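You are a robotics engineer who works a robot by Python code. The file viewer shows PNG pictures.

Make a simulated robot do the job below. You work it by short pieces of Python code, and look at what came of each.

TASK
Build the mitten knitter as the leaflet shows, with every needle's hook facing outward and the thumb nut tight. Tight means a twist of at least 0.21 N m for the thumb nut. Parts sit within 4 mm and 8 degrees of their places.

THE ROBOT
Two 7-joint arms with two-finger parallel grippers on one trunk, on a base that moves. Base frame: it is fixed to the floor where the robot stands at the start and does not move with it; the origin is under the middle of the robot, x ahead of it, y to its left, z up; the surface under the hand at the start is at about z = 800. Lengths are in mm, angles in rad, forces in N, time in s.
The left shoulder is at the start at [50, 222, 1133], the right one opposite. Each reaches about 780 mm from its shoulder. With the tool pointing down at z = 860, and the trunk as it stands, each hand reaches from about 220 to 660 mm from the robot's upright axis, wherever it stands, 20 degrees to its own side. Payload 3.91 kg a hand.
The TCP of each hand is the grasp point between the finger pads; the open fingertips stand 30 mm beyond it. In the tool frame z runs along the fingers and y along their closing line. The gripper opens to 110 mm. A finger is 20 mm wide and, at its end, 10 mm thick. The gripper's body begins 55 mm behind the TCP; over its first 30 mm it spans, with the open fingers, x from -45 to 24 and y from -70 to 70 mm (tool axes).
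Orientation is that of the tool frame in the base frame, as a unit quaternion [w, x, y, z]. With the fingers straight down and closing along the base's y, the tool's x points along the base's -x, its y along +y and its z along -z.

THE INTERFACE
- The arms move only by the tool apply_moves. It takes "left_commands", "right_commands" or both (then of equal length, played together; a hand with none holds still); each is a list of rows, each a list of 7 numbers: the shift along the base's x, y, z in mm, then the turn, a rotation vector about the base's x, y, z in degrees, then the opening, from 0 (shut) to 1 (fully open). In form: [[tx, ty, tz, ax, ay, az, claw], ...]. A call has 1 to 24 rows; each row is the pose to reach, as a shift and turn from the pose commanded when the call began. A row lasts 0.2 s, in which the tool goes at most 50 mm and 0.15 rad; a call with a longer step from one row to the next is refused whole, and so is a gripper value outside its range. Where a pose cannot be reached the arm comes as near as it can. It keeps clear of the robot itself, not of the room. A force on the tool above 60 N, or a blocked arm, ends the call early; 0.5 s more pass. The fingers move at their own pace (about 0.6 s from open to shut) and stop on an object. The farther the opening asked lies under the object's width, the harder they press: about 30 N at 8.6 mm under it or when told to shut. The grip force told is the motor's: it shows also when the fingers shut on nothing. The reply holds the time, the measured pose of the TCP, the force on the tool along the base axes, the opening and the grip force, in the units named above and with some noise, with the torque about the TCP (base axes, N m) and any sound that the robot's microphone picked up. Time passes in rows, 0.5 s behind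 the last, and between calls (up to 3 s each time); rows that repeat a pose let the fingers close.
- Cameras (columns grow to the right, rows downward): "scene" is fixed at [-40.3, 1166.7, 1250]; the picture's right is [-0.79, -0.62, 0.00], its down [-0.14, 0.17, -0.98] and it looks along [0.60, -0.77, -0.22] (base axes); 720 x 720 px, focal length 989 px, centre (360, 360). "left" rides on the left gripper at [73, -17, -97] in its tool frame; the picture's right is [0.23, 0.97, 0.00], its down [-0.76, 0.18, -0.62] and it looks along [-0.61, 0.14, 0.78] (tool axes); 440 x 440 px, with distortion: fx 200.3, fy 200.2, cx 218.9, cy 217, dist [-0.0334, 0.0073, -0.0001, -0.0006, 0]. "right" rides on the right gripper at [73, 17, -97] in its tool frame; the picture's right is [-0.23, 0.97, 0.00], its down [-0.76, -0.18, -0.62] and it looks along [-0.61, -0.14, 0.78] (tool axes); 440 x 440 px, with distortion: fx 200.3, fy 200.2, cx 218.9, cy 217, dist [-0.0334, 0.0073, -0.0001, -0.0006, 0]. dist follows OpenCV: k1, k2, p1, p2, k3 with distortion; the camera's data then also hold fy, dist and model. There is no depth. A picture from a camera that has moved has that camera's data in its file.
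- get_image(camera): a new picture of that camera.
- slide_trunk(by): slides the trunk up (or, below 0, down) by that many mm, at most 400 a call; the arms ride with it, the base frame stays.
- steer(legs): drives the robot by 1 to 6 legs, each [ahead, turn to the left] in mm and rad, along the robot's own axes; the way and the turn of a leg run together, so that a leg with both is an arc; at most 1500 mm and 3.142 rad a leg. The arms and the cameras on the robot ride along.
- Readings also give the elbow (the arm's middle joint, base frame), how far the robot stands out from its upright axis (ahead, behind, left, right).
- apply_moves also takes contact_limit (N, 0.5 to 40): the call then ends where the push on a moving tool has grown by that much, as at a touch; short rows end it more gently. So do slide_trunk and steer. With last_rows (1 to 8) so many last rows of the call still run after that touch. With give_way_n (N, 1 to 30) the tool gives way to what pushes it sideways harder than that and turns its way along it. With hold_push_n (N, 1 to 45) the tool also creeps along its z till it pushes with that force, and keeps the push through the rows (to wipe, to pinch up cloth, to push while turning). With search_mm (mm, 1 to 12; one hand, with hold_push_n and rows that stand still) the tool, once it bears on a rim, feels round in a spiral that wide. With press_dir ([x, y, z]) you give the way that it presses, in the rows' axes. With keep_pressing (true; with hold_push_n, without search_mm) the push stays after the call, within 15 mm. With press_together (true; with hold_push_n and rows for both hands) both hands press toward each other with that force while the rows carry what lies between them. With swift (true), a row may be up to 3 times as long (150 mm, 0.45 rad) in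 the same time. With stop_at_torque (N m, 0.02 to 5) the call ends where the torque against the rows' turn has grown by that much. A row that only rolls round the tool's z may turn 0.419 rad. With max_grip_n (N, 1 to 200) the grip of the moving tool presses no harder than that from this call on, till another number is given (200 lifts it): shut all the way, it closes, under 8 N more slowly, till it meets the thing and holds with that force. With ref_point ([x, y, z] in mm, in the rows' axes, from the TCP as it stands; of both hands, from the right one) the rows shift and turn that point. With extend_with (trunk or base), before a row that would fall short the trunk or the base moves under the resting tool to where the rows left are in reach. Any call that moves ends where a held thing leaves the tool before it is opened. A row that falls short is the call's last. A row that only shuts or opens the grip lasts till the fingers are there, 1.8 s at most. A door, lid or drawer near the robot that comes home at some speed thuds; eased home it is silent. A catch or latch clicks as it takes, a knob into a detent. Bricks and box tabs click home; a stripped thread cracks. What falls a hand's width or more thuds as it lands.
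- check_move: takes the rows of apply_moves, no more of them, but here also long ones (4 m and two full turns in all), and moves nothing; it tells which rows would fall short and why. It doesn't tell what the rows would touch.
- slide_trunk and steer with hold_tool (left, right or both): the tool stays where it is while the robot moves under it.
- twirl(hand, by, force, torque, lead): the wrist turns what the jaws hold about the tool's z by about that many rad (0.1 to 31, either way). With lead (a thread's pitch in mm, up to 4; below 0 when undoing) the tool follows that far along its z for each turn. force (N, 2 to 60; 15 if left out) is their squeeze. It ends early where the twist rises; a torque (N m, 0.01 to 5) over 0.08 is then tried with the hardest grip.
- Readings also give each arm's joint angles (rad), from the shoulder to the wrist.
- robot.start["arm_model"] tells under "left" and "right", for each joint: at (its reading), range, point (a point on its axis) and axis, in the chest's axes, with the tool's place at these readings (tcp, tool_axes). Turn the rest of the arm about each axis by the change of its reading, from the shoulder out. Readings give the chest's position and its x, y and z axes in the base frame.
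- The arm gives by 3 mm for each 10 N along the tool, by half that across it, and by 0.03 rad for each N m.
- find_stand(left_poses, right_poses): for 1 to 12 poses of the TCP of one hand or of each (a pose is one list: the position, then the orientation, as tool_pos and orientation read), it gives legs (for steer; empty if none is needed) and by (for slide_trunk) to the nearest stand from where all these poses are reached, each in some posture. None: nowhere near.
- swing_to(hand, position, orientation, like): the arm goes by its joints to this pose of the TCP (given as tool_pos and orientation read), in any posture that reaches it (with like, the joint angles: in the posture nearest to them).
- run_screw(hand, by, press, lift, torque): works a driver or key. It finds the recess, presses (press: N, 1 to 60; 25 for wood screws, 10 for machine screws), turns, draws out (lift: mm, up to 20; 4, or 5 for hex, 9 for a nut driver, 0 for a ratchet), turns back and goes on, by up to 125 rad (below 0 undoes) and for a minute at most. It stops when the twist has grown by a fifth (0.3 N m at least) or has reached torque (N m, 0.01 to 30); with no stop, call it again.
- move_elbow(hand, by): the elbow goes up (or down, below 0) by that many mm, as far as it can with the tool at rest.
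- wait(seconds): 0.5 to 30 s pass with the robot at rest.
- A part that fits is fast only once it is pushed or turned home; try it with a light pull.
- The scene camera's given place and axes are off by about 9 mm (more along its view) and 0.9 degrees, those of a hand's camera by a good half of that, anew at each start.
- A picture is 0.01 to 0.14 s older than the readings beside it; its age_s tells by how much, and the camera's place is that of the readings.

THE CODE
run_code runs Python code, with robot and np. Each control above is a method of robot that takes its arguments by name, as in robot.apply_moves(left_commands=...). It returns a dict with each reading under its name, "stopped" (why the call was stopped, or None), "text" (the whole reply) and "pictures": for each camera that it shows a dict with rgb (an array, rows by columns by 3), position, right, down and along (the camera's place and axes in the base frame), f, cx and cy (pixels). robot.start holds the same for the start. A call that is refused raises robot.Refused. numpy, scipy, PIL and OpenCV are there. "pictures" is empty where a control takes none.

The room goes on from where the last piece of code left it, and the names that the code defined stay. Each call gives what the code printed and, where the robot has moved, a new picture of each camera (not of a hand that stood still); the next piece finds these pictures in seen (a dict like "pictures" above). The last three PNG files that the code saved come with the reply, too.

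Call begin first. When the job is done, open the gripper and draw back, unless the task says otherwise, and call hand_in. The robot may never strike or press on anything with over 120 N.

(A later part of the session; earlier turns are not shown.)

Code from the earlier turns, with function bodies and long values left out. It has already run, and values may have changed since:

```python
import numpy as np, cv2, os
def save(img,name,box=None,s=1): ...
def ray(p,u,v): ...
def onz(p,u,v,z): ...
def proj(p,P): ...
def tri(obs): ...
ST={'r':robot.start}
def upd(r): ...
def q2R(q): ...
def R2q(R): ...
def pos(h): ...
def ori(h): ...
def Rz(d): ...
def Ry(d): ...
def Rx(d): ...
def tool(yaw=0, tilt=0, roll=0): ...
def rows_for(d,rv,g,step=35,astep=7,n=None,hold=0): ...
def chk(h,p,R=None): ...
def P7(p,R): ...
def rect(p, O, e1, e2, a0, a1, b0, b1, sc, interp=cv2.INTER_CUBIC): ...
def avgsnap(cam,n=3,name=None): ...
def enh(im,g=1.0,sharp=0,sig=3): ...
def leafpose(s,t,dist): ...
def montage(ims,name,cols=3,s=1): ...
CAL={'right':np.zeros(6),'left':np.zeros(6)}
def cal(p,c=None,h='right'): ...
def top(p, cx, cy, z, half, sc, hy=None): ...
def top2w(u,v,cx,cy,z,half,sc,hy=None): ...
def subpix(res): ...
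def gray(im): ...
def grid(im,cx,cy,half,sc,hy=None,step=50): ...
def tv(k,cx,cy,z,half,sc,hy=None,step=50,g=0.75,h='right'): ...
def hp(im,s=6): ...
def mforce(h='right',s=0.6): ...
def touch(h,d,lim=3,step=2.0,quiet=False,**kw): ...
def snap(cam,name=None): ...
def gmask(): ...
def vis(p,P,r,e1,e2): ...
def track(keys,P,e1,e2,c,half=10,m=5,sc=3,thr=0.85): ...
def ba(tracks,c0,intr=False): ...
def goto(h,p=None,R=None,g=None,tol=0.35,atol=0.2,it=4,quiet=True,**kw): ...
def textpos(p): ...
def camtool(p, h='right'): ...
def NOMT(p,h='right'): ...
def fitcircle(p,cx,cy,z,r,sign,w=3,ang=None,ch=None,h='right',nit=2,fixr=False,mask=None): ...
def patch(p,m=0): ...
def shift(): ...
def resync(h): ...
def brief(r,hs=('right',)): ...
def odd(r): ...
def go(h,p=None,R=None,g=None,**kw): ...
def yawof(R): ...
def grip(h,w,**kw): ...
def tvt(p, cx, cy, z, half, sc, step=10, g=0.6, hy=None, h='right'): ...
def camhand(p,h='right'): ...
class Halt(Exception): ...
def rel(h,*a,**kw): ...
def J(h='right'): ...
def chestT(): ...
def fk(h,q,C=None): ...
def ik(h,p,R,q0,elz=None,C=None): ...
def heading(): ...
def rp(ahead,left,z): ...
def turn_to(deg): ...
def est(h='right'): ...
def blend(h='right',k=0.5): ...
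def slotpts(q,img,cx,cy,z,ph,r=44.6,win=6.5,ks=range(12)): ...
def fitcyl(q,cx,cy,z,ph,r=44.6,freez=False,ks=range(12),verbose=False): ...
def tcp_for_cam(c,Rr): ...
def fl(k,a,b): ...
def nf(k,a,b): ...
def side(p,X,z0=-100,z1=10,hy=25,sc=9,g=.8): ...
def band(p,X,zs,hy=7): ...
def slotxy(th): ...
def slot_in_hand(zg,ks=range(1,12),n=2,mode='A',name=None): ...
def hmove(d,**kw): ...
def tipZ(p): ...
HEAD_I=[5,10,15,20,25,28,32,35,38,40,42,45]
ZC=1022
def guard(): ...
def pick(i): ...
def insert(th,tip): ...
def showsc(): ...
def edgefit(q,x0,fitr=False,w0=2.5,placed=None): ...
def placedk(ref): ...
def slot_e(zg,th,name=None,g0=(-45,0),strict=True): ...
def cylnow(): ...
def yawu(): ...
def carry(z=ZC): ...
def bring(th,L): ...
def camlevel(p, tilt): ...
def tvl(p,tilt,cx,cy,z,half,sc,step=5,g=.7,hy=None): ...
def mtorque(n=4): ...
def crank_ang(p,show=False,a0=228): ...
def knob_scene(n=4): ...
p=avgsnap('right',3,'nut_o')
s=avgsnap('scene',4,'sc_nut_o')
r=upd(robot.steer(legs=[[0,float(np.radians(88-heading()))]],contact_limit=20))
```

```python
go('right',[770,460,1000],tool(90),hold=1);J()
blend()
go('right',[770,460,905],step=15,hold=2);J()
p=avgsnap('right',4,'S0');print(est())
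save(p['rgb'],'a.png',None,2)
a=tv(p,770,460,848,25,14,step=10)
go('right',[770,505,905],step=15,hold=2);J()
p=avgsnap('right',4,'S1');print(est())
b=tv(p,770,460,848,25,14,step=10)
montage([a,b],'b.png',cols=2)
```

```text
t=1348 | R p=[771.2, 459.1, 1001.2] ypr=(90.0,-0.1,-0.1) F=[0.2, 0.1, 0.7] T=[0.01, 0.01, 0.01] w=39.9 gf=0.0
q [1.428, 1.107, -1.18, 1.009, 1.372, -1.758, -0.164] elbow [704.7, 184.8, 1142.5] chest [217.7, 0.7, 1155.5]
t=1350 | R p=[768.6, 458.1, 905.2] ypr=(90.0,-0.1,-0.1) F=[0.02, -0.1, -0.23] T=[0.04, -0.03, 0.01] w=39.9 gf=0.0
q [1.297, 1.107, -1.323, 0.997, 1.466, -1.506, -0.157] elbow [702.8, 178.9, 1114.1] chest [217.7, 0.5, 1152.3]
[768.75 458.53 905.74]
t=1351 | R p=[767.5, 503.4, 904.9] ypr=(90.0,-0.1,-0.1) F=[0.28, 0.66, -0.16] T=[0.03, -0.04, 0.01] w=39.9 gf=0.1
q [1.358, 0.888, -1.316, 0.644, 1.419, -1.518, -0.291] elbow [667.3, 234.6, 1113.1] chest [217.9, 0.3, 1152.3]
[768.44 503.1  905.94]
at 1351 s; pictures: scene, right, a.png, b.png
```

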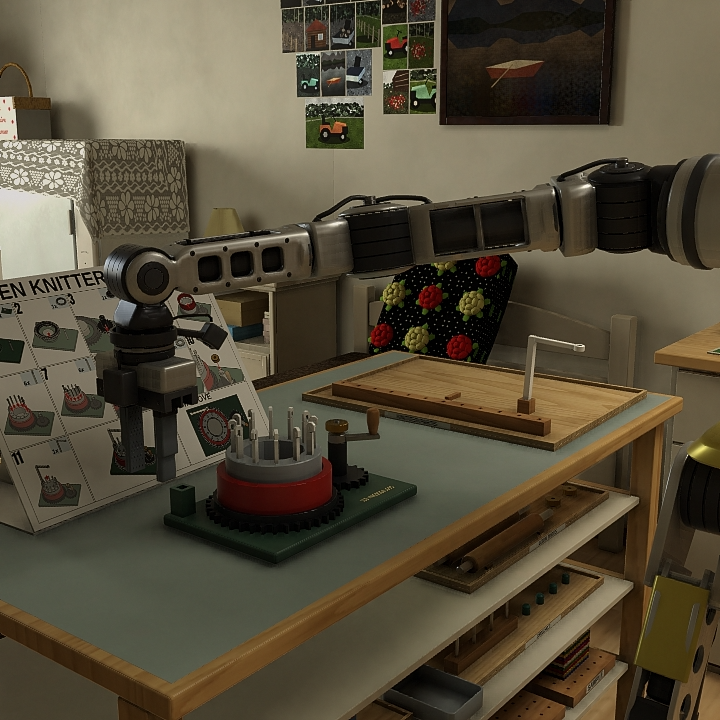

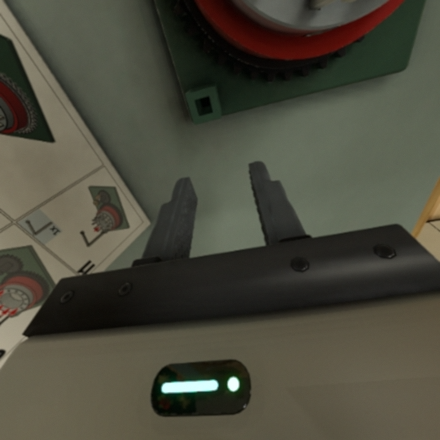

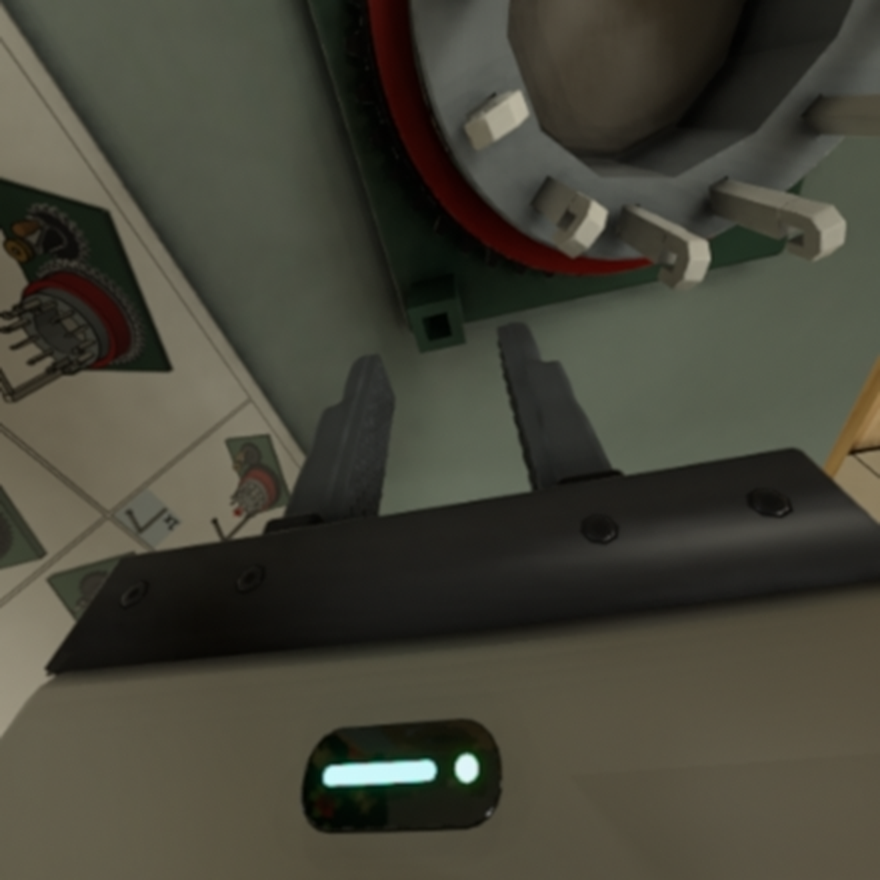

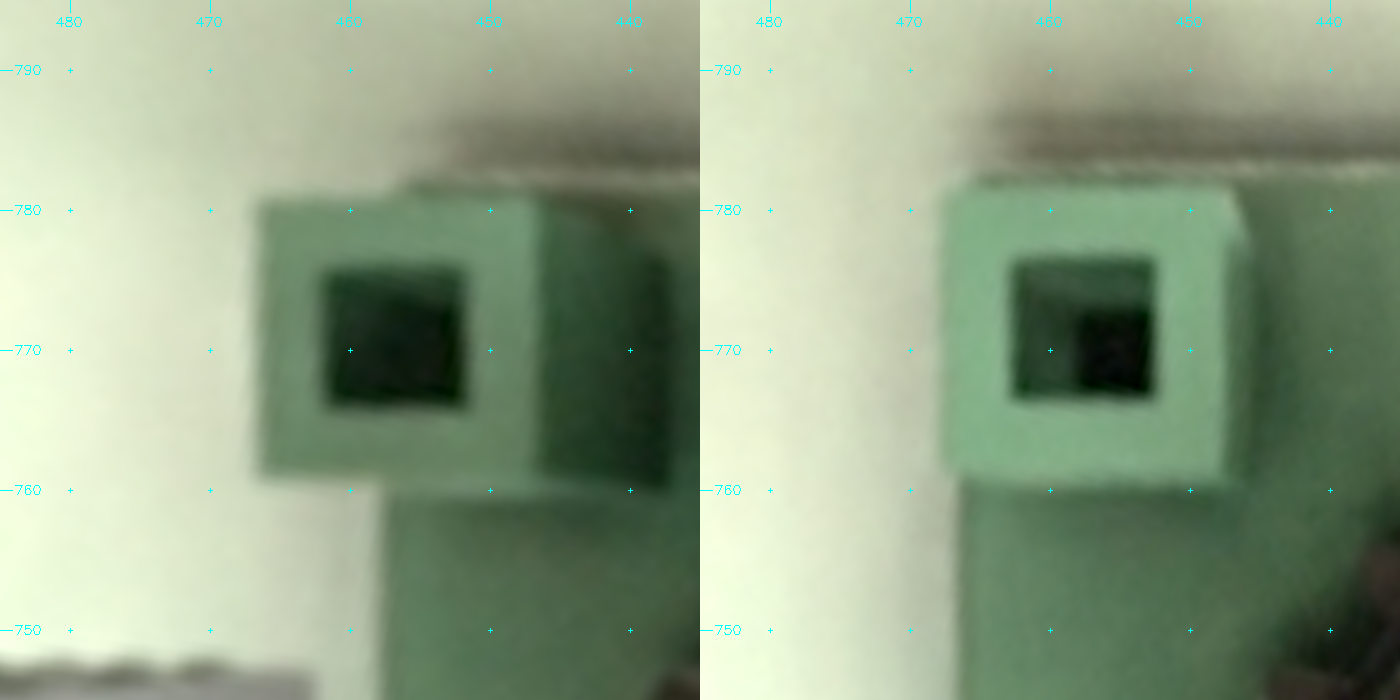

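```python
SOCK=np.array([771.3,457.7,846.])
go('right',[765,470,1022],quiet=True)
carry(1022);J()
turn_to(10)
go('right',[660,-180,1022],tool(0),hold=2);J()
p=avgsnap('right',4,'YG0');print(est())
save(p['rgb'],'a.png',None,2)
save(tv(p,640,-180,925,70,7,step=10),'b.png')
s=avgsnap('scene',4,'sc_yg');save(enh(s['rgb'],0.7),'c.png',(500,320,600,430),8)
```

```text
q [1.438, 0.614, -1.183, 1.592, 1.464, -1.881, 0.675] elbow [609.7, 288.6, 1125.6] chest [217.7, 0.5, 1152.3]
heading 9.1 [217.8, 0.4, 1152.2] R [718.0, -90.5, 1022.7]
t=1361 | R p=[661.7, -180.7, 1020.2] ypr=(-0.2,0.1,0.0) F=[-0.34, -0.12, -0.41] T=[-0.01, 0.05, 0.01] w=39.9 gf=0.1
q [1.342, 0.967, -1.086, 1.937, 1.552, -1.892, 1.096] elbow [515.5, -414.0, 1122.5] chest [217.9, 0.7, 1152.2]
[ 662.   -180.57 1020.97]
at 1361 s; pictures: scene, right, left, a.png, b.png, c.png
```

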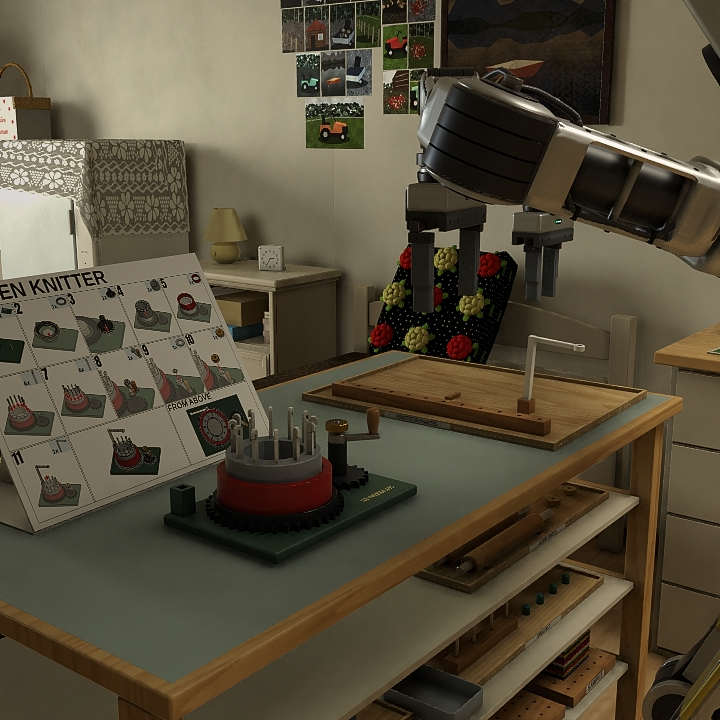

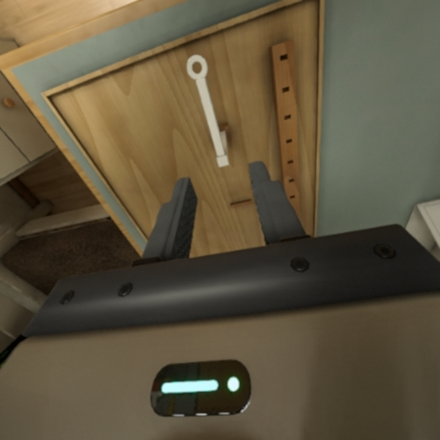

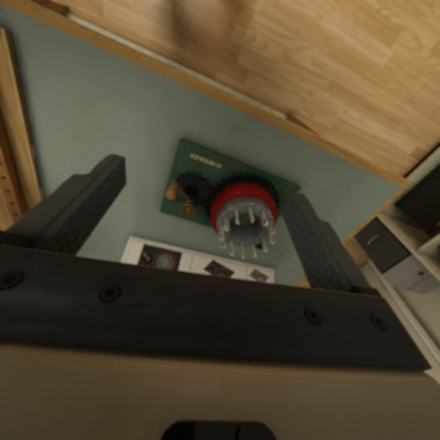

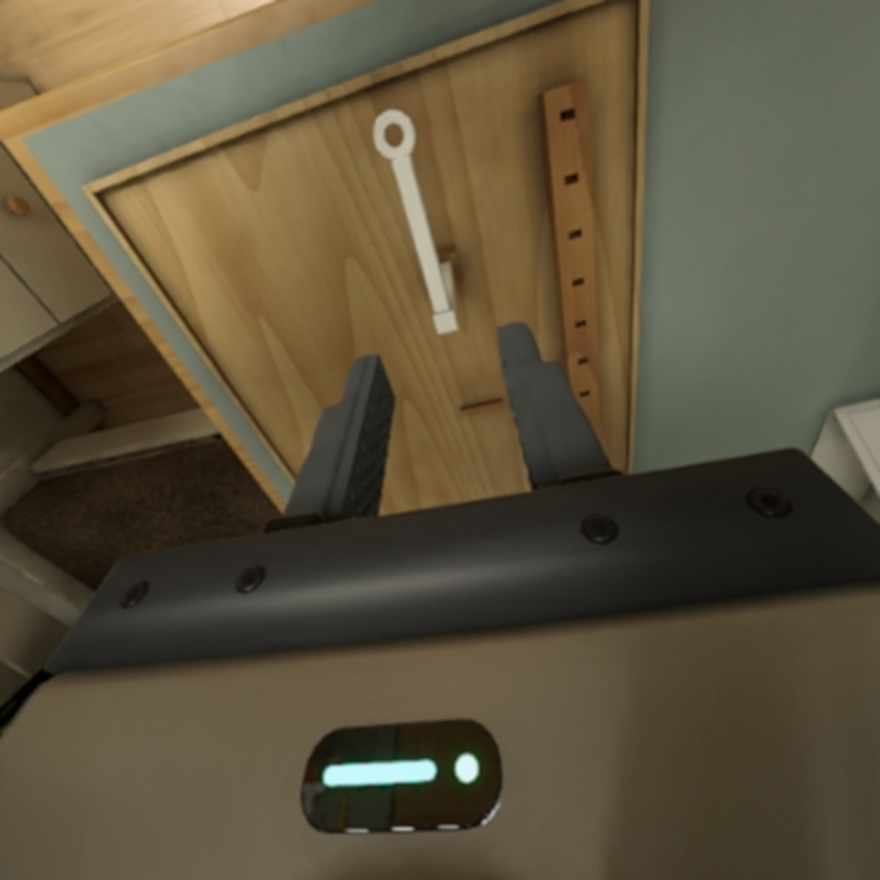

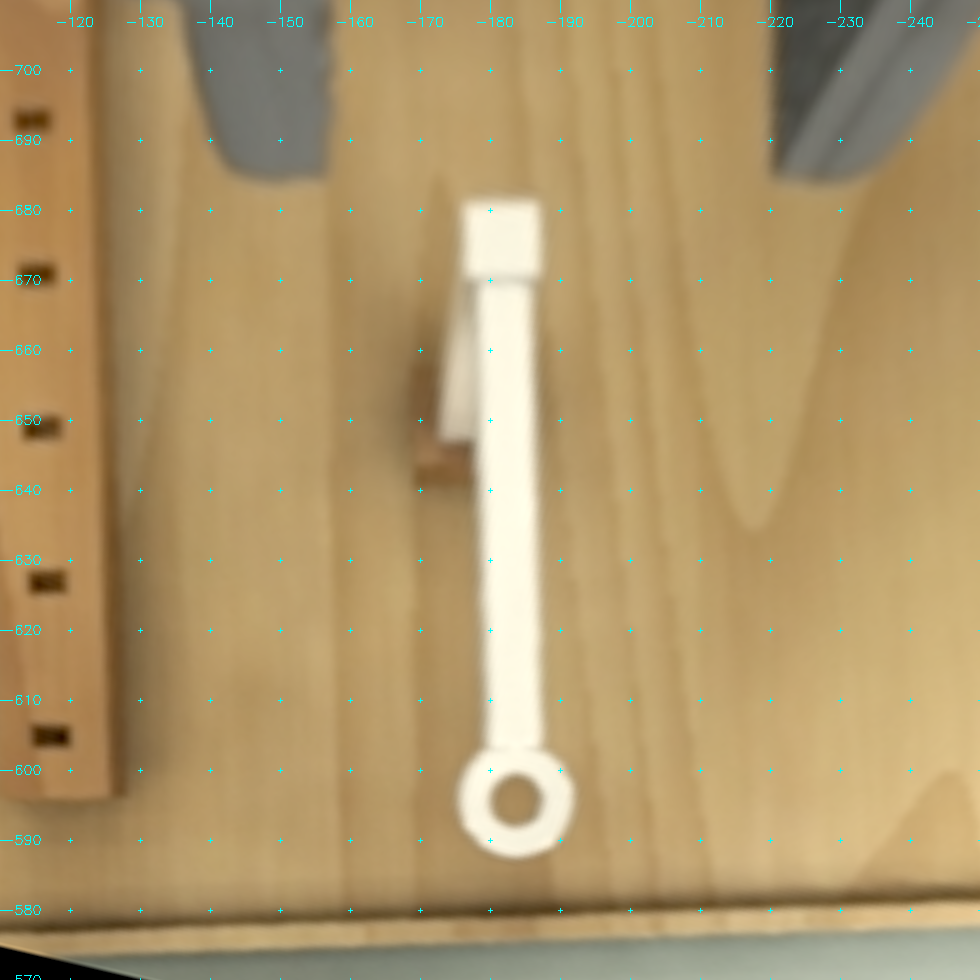

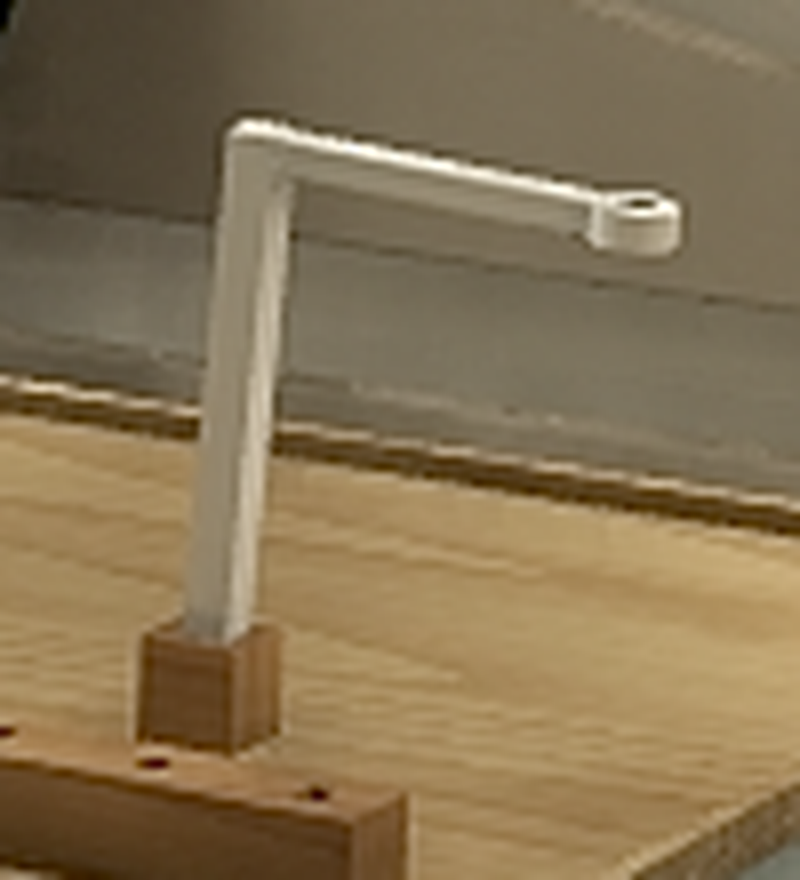

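```python
go('right',[689,-205,1000],tool(90),g=90/110,hold=1,quiet=True)
go('right',[689,-205,975],hold=2);J()
p=avgsnap('right',4,'YG1')
save(p['rgb'],'a.png',None,2)
pc=cal(p);print(pc['position'])
im=rect(pc,[0,-186.7,0],[1,0,0],[0,0,1],580,700,790,945,6);im=np.ascontiguousarray(enh(im,0.8))
for x in range(580,700,10):
    for z in range(790,945,10): cv2.drawMarker(im,((x-580)*6,(945-z)*6),(0,255,255),0,5,1)
    cv2.putText(im,str(x),((x-580)*6-10,12),0,.4,(0,255,255))
for z in range(790,945,10): cv2.putText(im,str(z),(0,(945-z)*6+4),0,.4,(0,255,255))
save(im,'b.png')
save(tv(p,640,-180,925,60,7,step=10),'c.png')
```

```text
t=1365 | R p=[688.9, -205.4, 974.5] ypr=(89.7,-0.0,0.2) F=[0.34, -0.23, -0.45] T=[-0.01, 0.01, 0.02] w=89.4 gf=0.0
q [1.318, 1.012, -1.204, 1.833, 1.482, -1.752, -0.62] elbow [507.7, -424.3, 1114.7] chest [217.3, 1.3, 1151.0]
[ 675.85 -275.01 1071.26]
at 1365 s; pictures: scene, right, a.png, b.png, c.png
```

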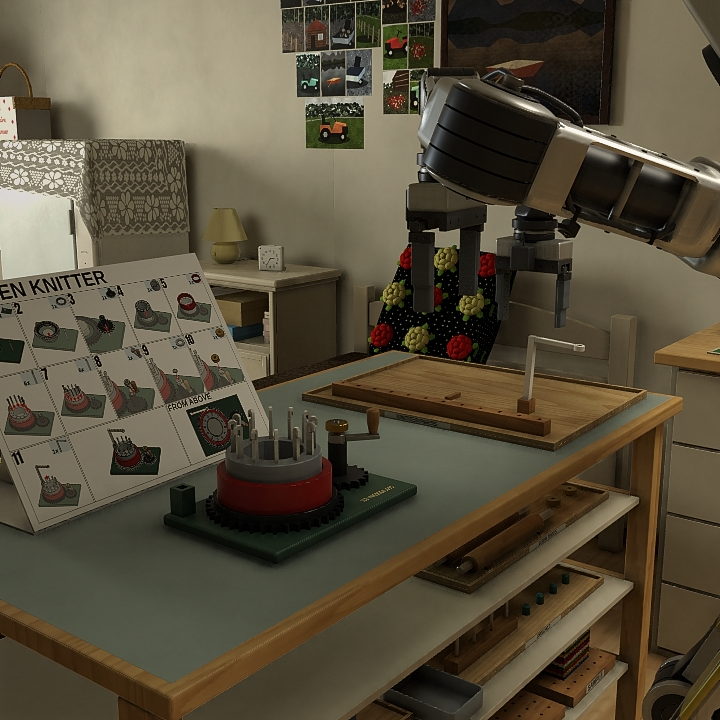

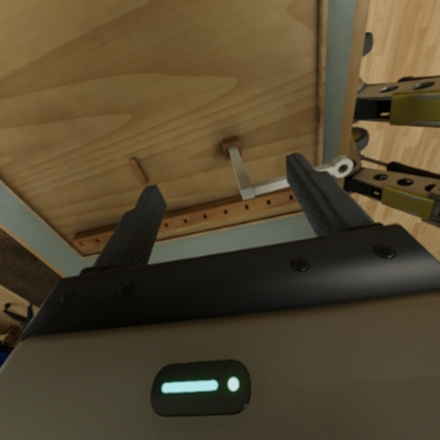

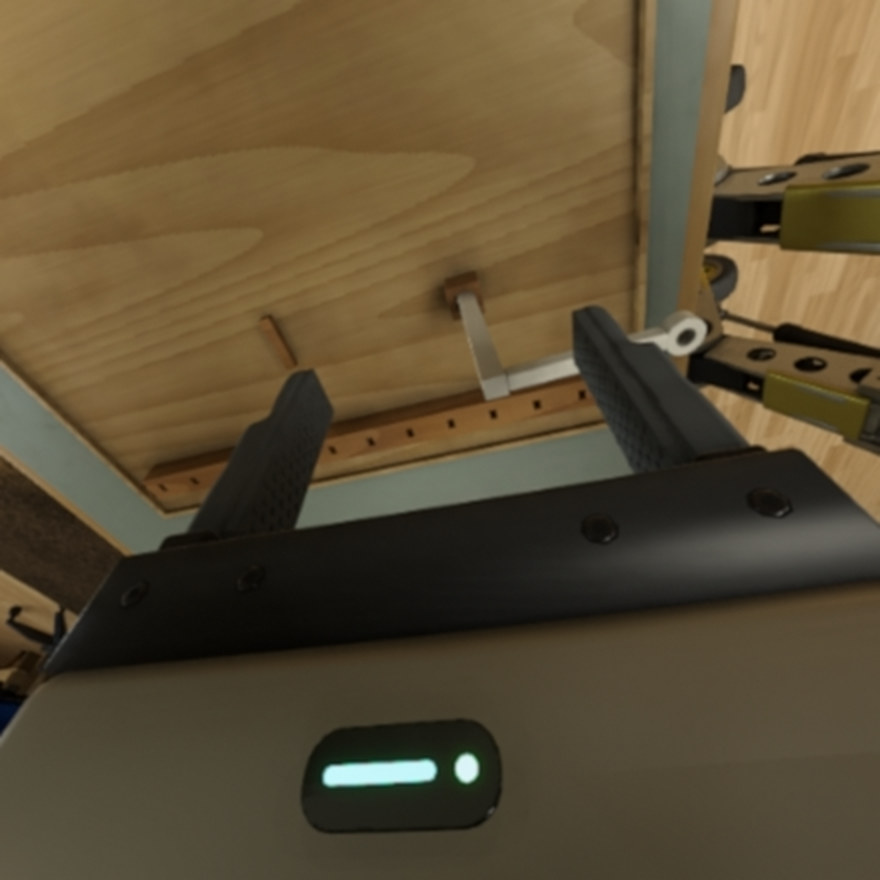

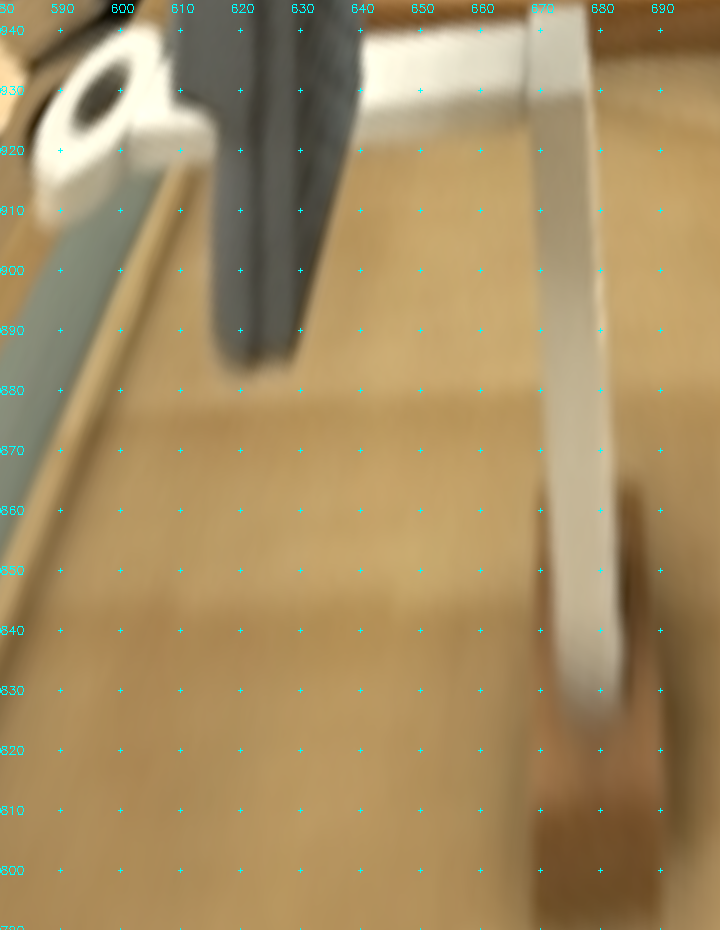

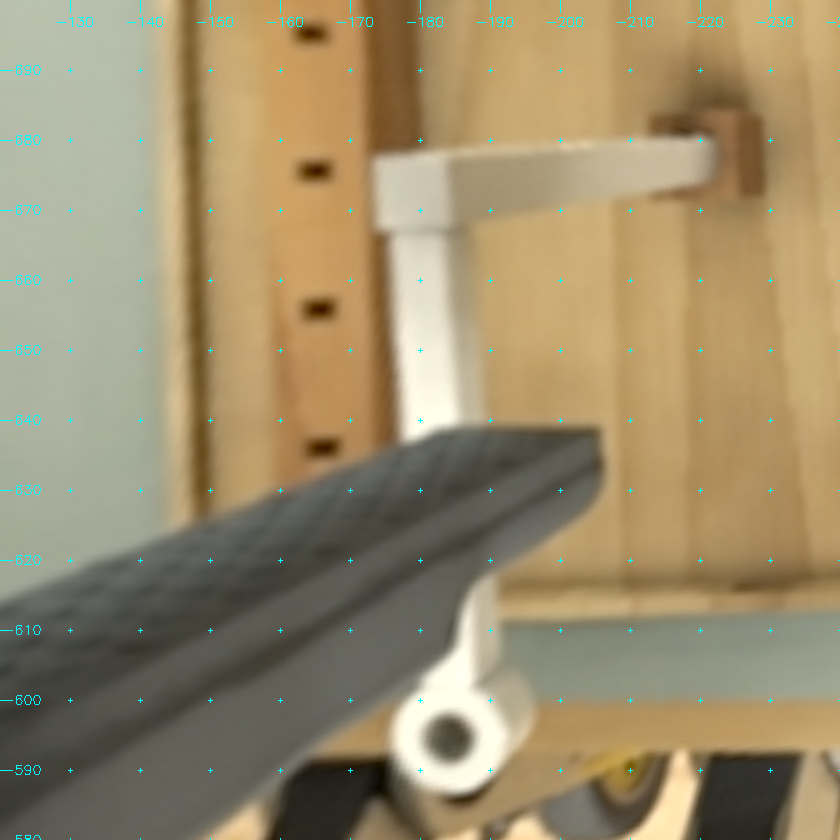

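```python
Rg=tool(1.4,3.15)
ax=Rg.apply([0,0,1.]);print(ax)
TOPG=np.array([673.2,-181.5,929.6])
go('right',[680,-190,1000],g=40/110,quiet=True)
go('right',TOPG-ax*65,Rg,hold=1,quiet=True);blend()
go('right',TOPG-ax*38,hold=2,step=15)
p=avgsnap('right',3,'YG2')
a=tvt(p,-35,0,-38,55,7,hy=30)
save(a,'a.png');print(est(),TOPG-ax*38)
```

```text
[ 0.05  0.   -1.  ]
t=1369 | R p=[671.2, -181.3, 966.6] ypr=(1.6,3.3,0.2) F=[0.07, 0.04, 0.05] T=[-0.01, -0.01, -0.02] w=39.8 gf=0.0
[ 672.06 -180.83  966.88] [ 671.11 -181.55  967.54]
at 1369 s; pictures: scene, right, a.png
```

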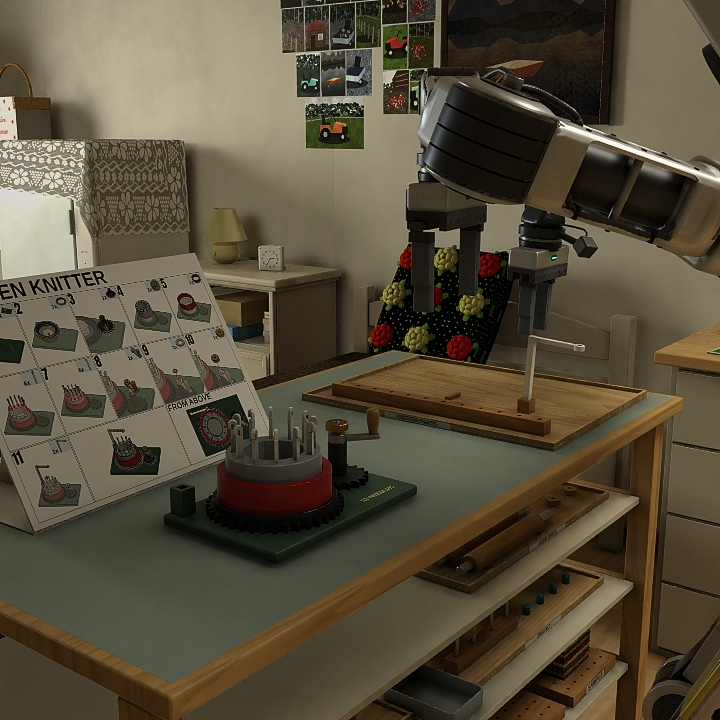

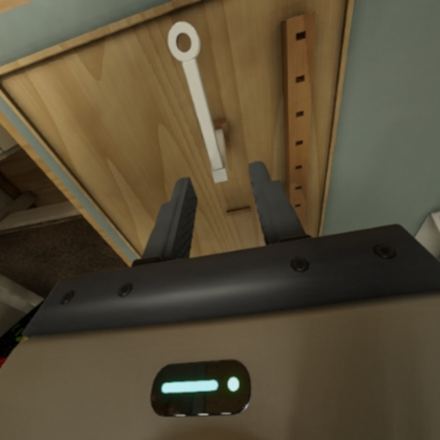

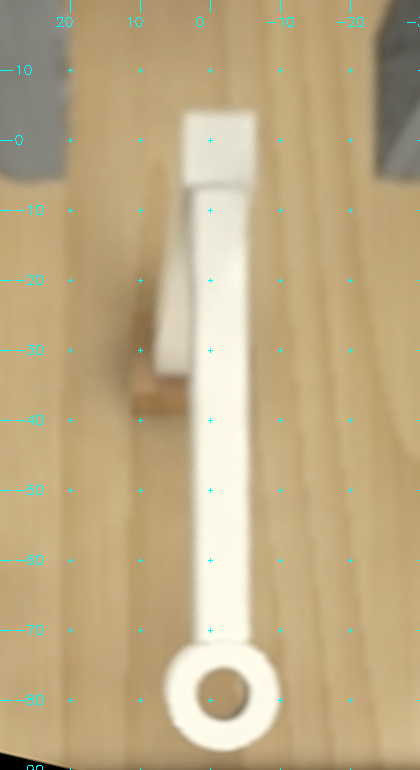

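```python
hmove([-1.0,-1.0,0],quiet=True)
r=rel('right',ax*53,step=8,hold=2)
p=avgsnap('right',3,'YG3')
a=tvt(p,-35,0,15,55,8,hy=30)
b=side(p,-5,-115,25,25,6)
save(a,'a.png');save(b,'b.png');print(est())
```

```text
t=1372 | R p=[672.7, -180.3, 914.0] ypr=(1.4,3.4,0.1) F=[0.14, 0.04, -0.33] T=[0.01, 0.0, -0.04] w=39.8 gf=0.0
[ 673.58 -181.21  914.07]
at 1372 s; pictures: scene, right, a.png, b.png
```

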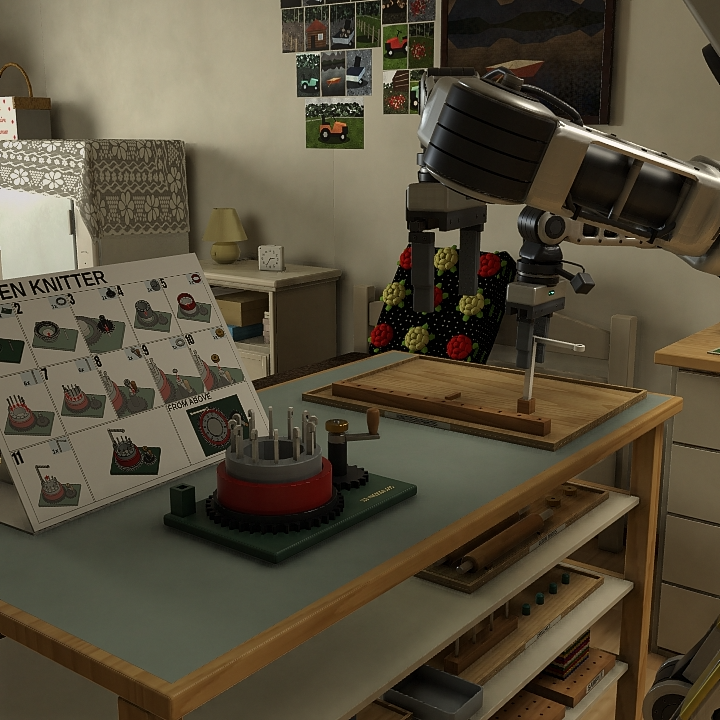

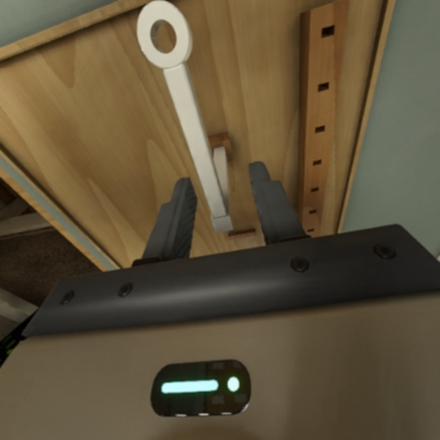

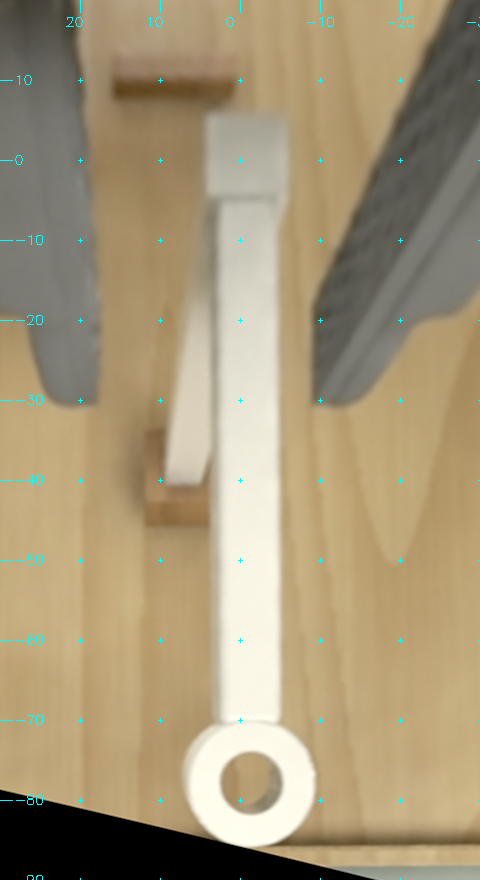

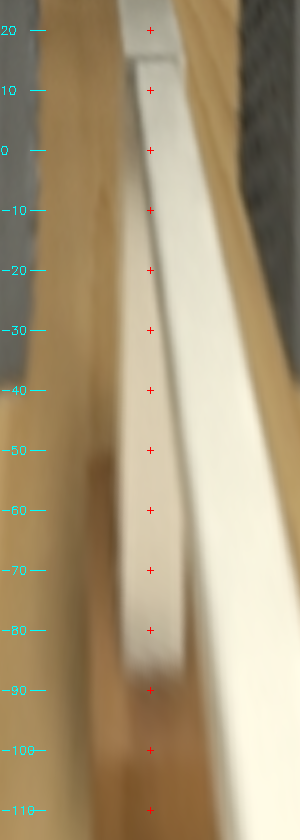

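```python
grip('right',14)
grip('right',0)
print(mforce())
r=rel('right',-ax*32,step=2,contact_limit=6)
if not r['stopped']:
    r=rel('right',[0,0,20],step=8,hold=2)
p=avgsnap('right',4,'YG4')
a=tvt(p,-35,0,15,55,8,hy=30)
b=side(p,-5,-125,25,25,6)
save(a,'a.png');save(b,'b.png');print(est())
s=avgsnap('scene',4,'sc_yg');save(enh(s['rgb'],0.7),'c.png',(490,280,600,430),6)
```

```text
t=1373 | R p=[672.7, -180.3, 914.0] ypr=(1.4,3.4,0.1) F=[0.08, -0.2, 0.03] T=[0.02, -0.01, -0.03] w=13.8 gf=0.1
t=1374 | R p=[672.7, -180.3, 914.0] ypr=(1.4,3.4,0.1) F=[-0.11, -0.11, -0.12] T=[0.02, -0.01, 0.0] w=9.2 gf=30.1
[ 0.12 -0.15 -0.22]
t=1378 | R p=[671.4, -183.1, 946.4] ypr=(1.6,3.4,0.2) F=[-1.4, 0.0, 0.3] T=[0.01, -0.01, -0.01] w=9.2 gf=30.2
t=1379 | R p=[672.5, -183.0, 964.6] ypr=(1.6,3.4,0.2) F=[-0.03, -0.4, 0.12] T=[-0.02, 0.0, -0.05] w=9.2 gf=30.1
[ 672.96 -182.62  964.8 ]
at 1379 s; pictures: scene, right, a.png, b.png, c.png
```

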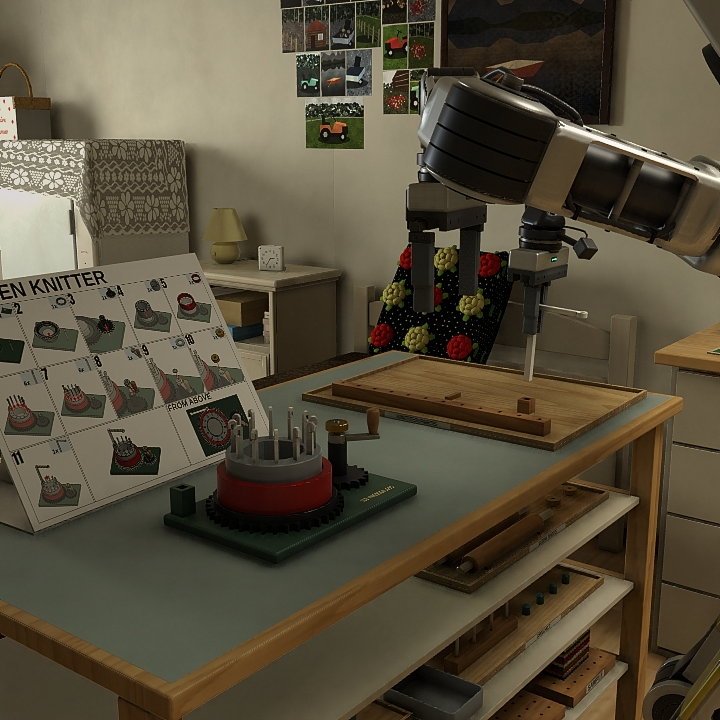

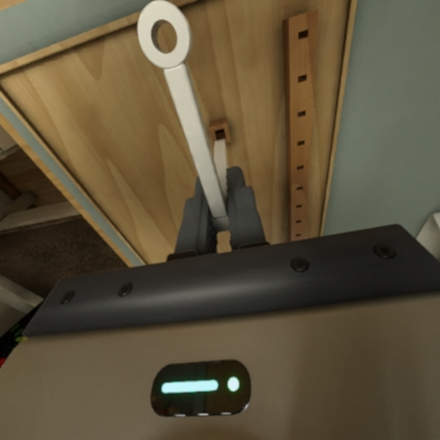

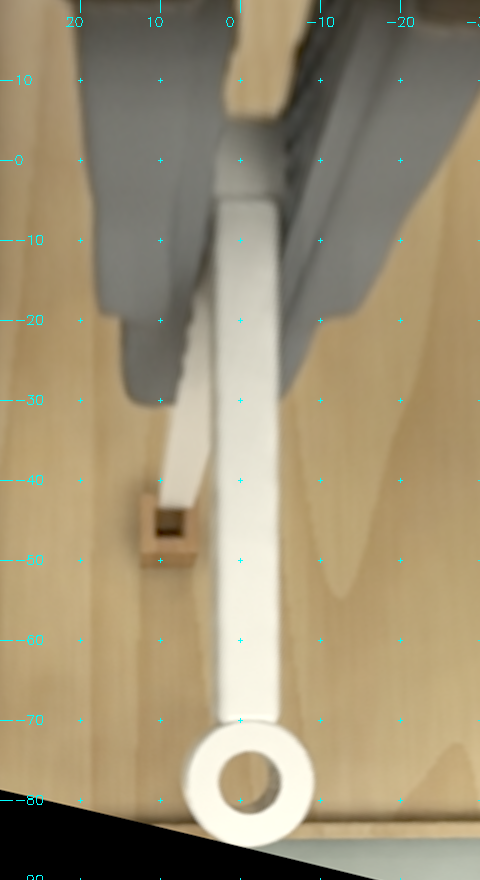

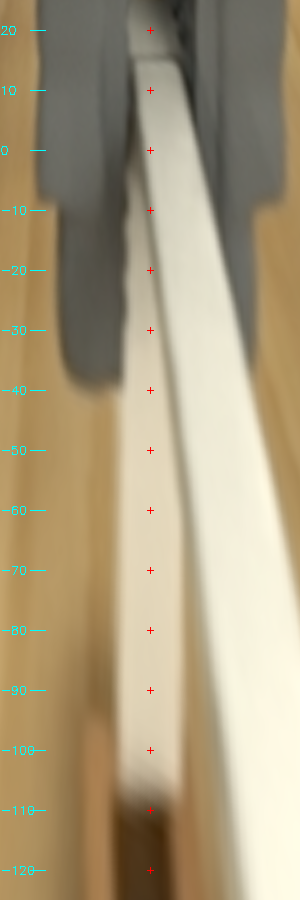

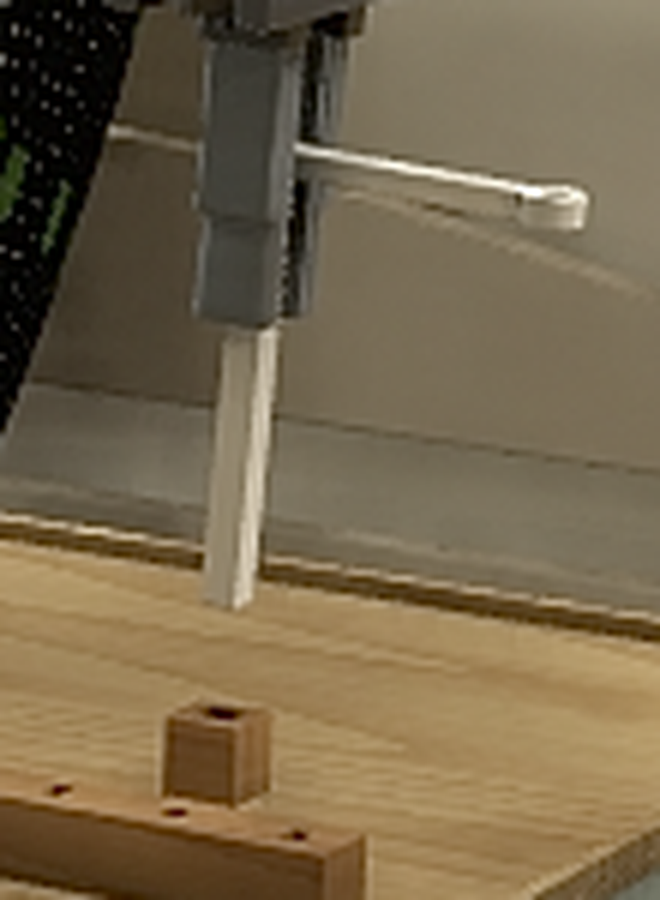

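```python
go('right',[673,-182,1020],tool(1.4,0),quiet=True)
r=upd(robot.slide_trunk(by=40));resync('left');resync('right');brief(r)
carry(1060);J();guard()
turn_to(88)
go('right',[765,500,1060],tool(90),hold=1);J()
blend()
go('right',[SOCK[0],SOCK[1],1000],step=20,hold=1,quiet=True);blend()
go('right',[SOCK[0],SOCK[1],966],step=10,hold=2);J()
p=avgsnap('right',4,'YG5');z=est()[2];print(est())
save(p['rgb'],'a.png',None,2)
a=tvt(p,0,0,846-z,25,14);b=tvt(p,0,0,-107.5,25,14)
montage([a,b],'b.png',cols=2)
s=avgsnap('scene',4,'sc_yg2');save(enh(s['rgb'],0.7),'c.png',(140,370,260,530),6)
```

```text
t=1381 | R p=[672.1, -182.5, 1058.2] ypr=(1.5,-0.1,0.0) F=[0.9, -0.5, -0.4] T=[-0.02, 0.0, -0.04] w=9.2 gf=30.3
q [1.532, 0.649, -1.319, 1.597, 1.546, -1.794, 0.682] elbow [572.8, -332.8, 1186.8] chest [217.0, 0.1, 1189.9]
heading 87.1 [217.3, 0.4, 1189.9] R [412.8, 472.8, 1060.4]
t=1389 | R p=[764.9, 501.3, 1059.4] ypr=(89.9,0.0,-0.3) F=[-0.1, -0.8, 0.6] T=[0.01, 0.02, 0.03] w=9.2 gf=30.1
q [1.587, 0.88, -1.292, 0.675, 1.344, -1.758, -0.274] elbow [668.0, 233.6, 1204.7] chest [217.8, 0.5, 1192.1]
t=1391 | R p=[769.8, 457.9, 963.6] ypr=(89.9,-0.2,-0.2) F=[0.07, 0.0, -0.47] T=[-0.02, -0.02, 0.01] w=9.2 gf=30.2
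q [1.309, 1.094, -1.278, 1.004, 1.436, -1.557, -0.157] elbow [706.8, 175.5, 1163.0] chest [217.5, 0.5, 1195.3]
[770.75 457.62 964.35]
at 1391 s; pictures: scene, right, left, a.png, b.png, c.png
```

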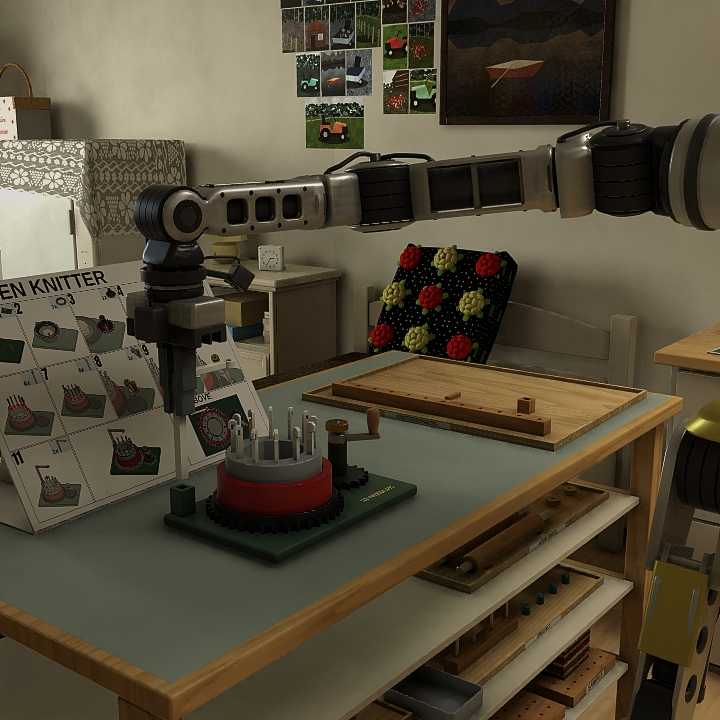

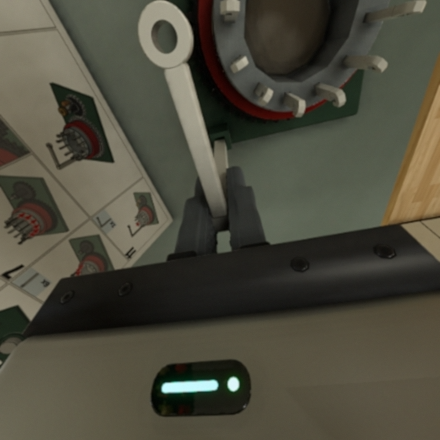

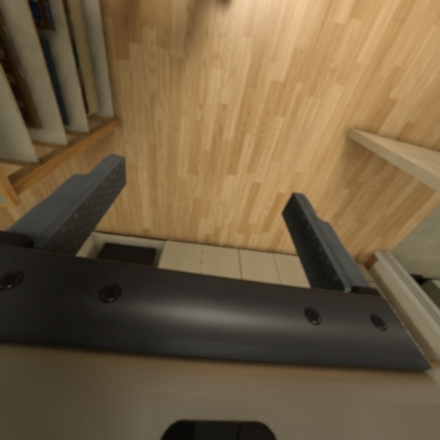

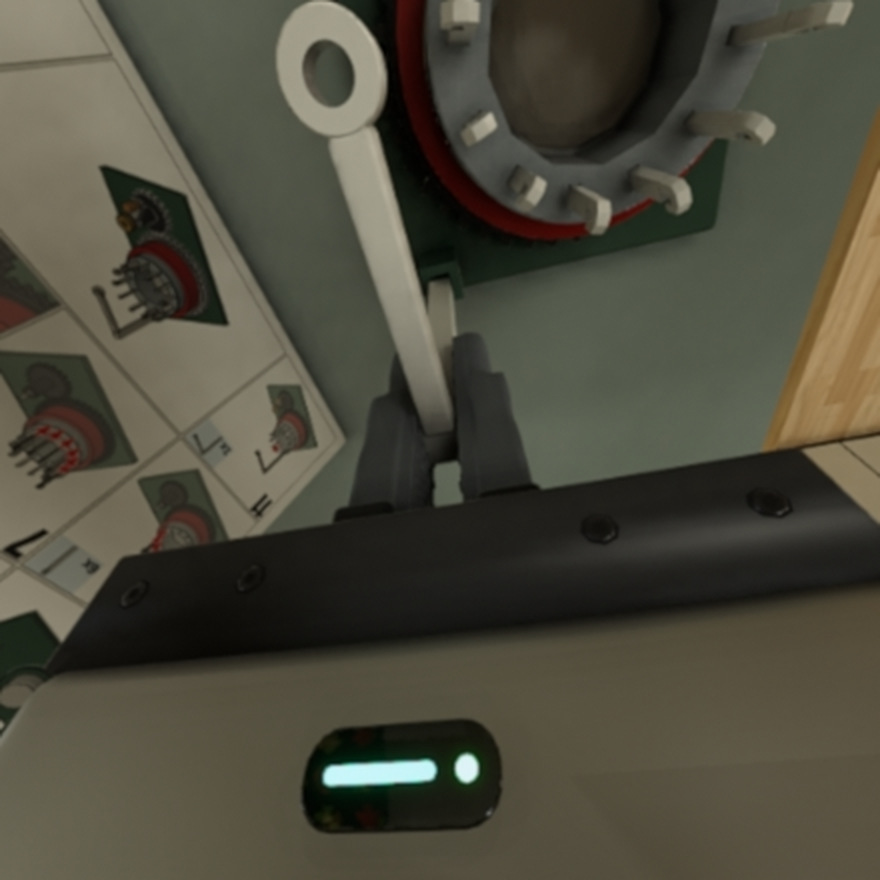

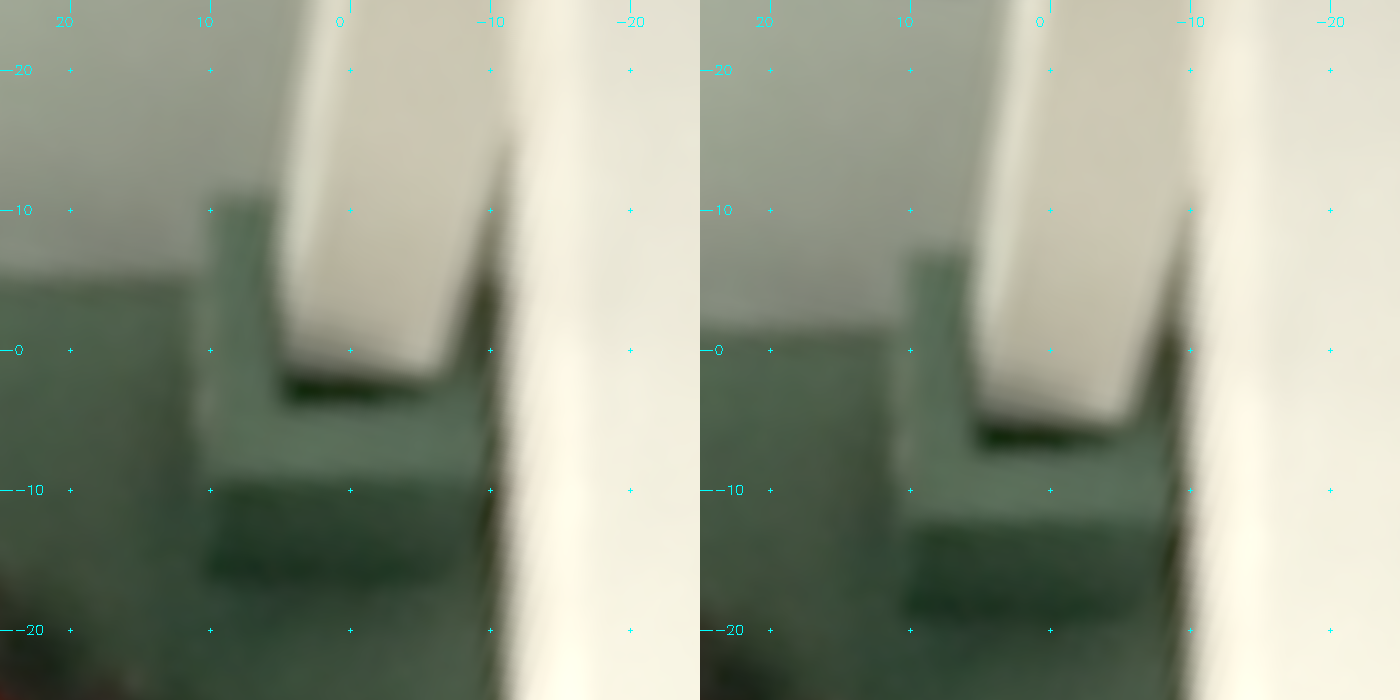

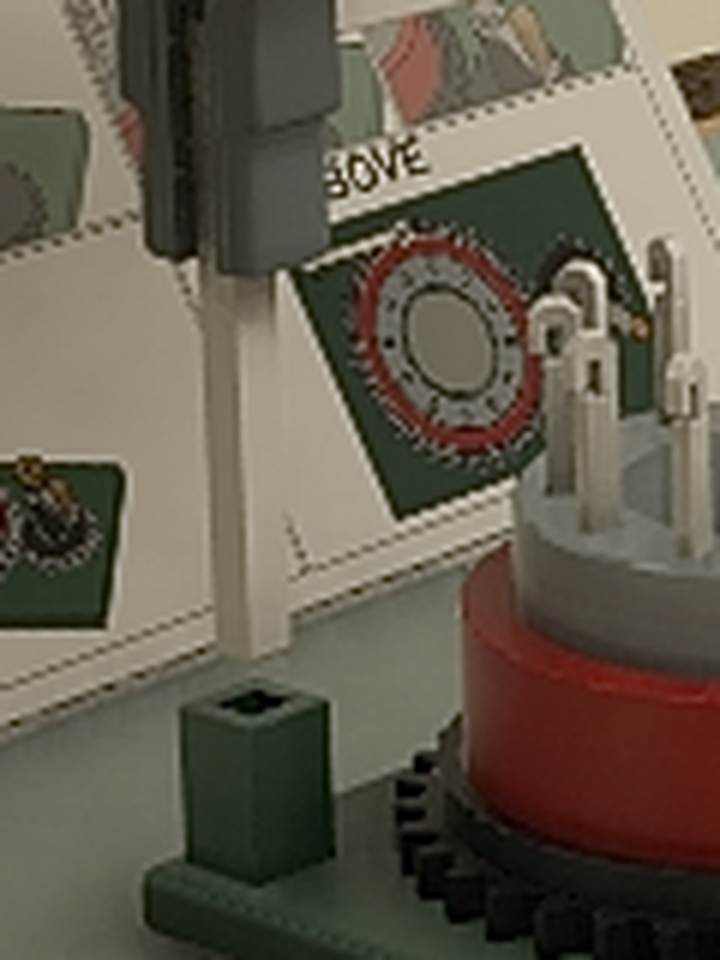

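```python
hmove([0.7,0,-7],step=3,hold=2)
p=avgsnap('right',4,'YG6');z=est()[2];print(est())
a=tvt(p,0,0,846-z,25,14);b=tvt(p,0,0,-107.5,25,14)
montage([a,b],'b.png',cols=2)
s=avgsnap('scene',4,'sc_yg2');save(enh(s['rgb'],0.7),'c.png',(160,450,210,520),12)
```

```text
t=1392 | R p=[770.8, 456.8, 959.4] ypr=(89.9,0.0,-0.3) F=[-0.24, 0.18, 0.01] T=[-0.01, 0.03, -0.05] w=9.2 gf=30.2
[771.   457.   959.39]
at 1392 s; pictures: scene, right, b.png, c.png
```

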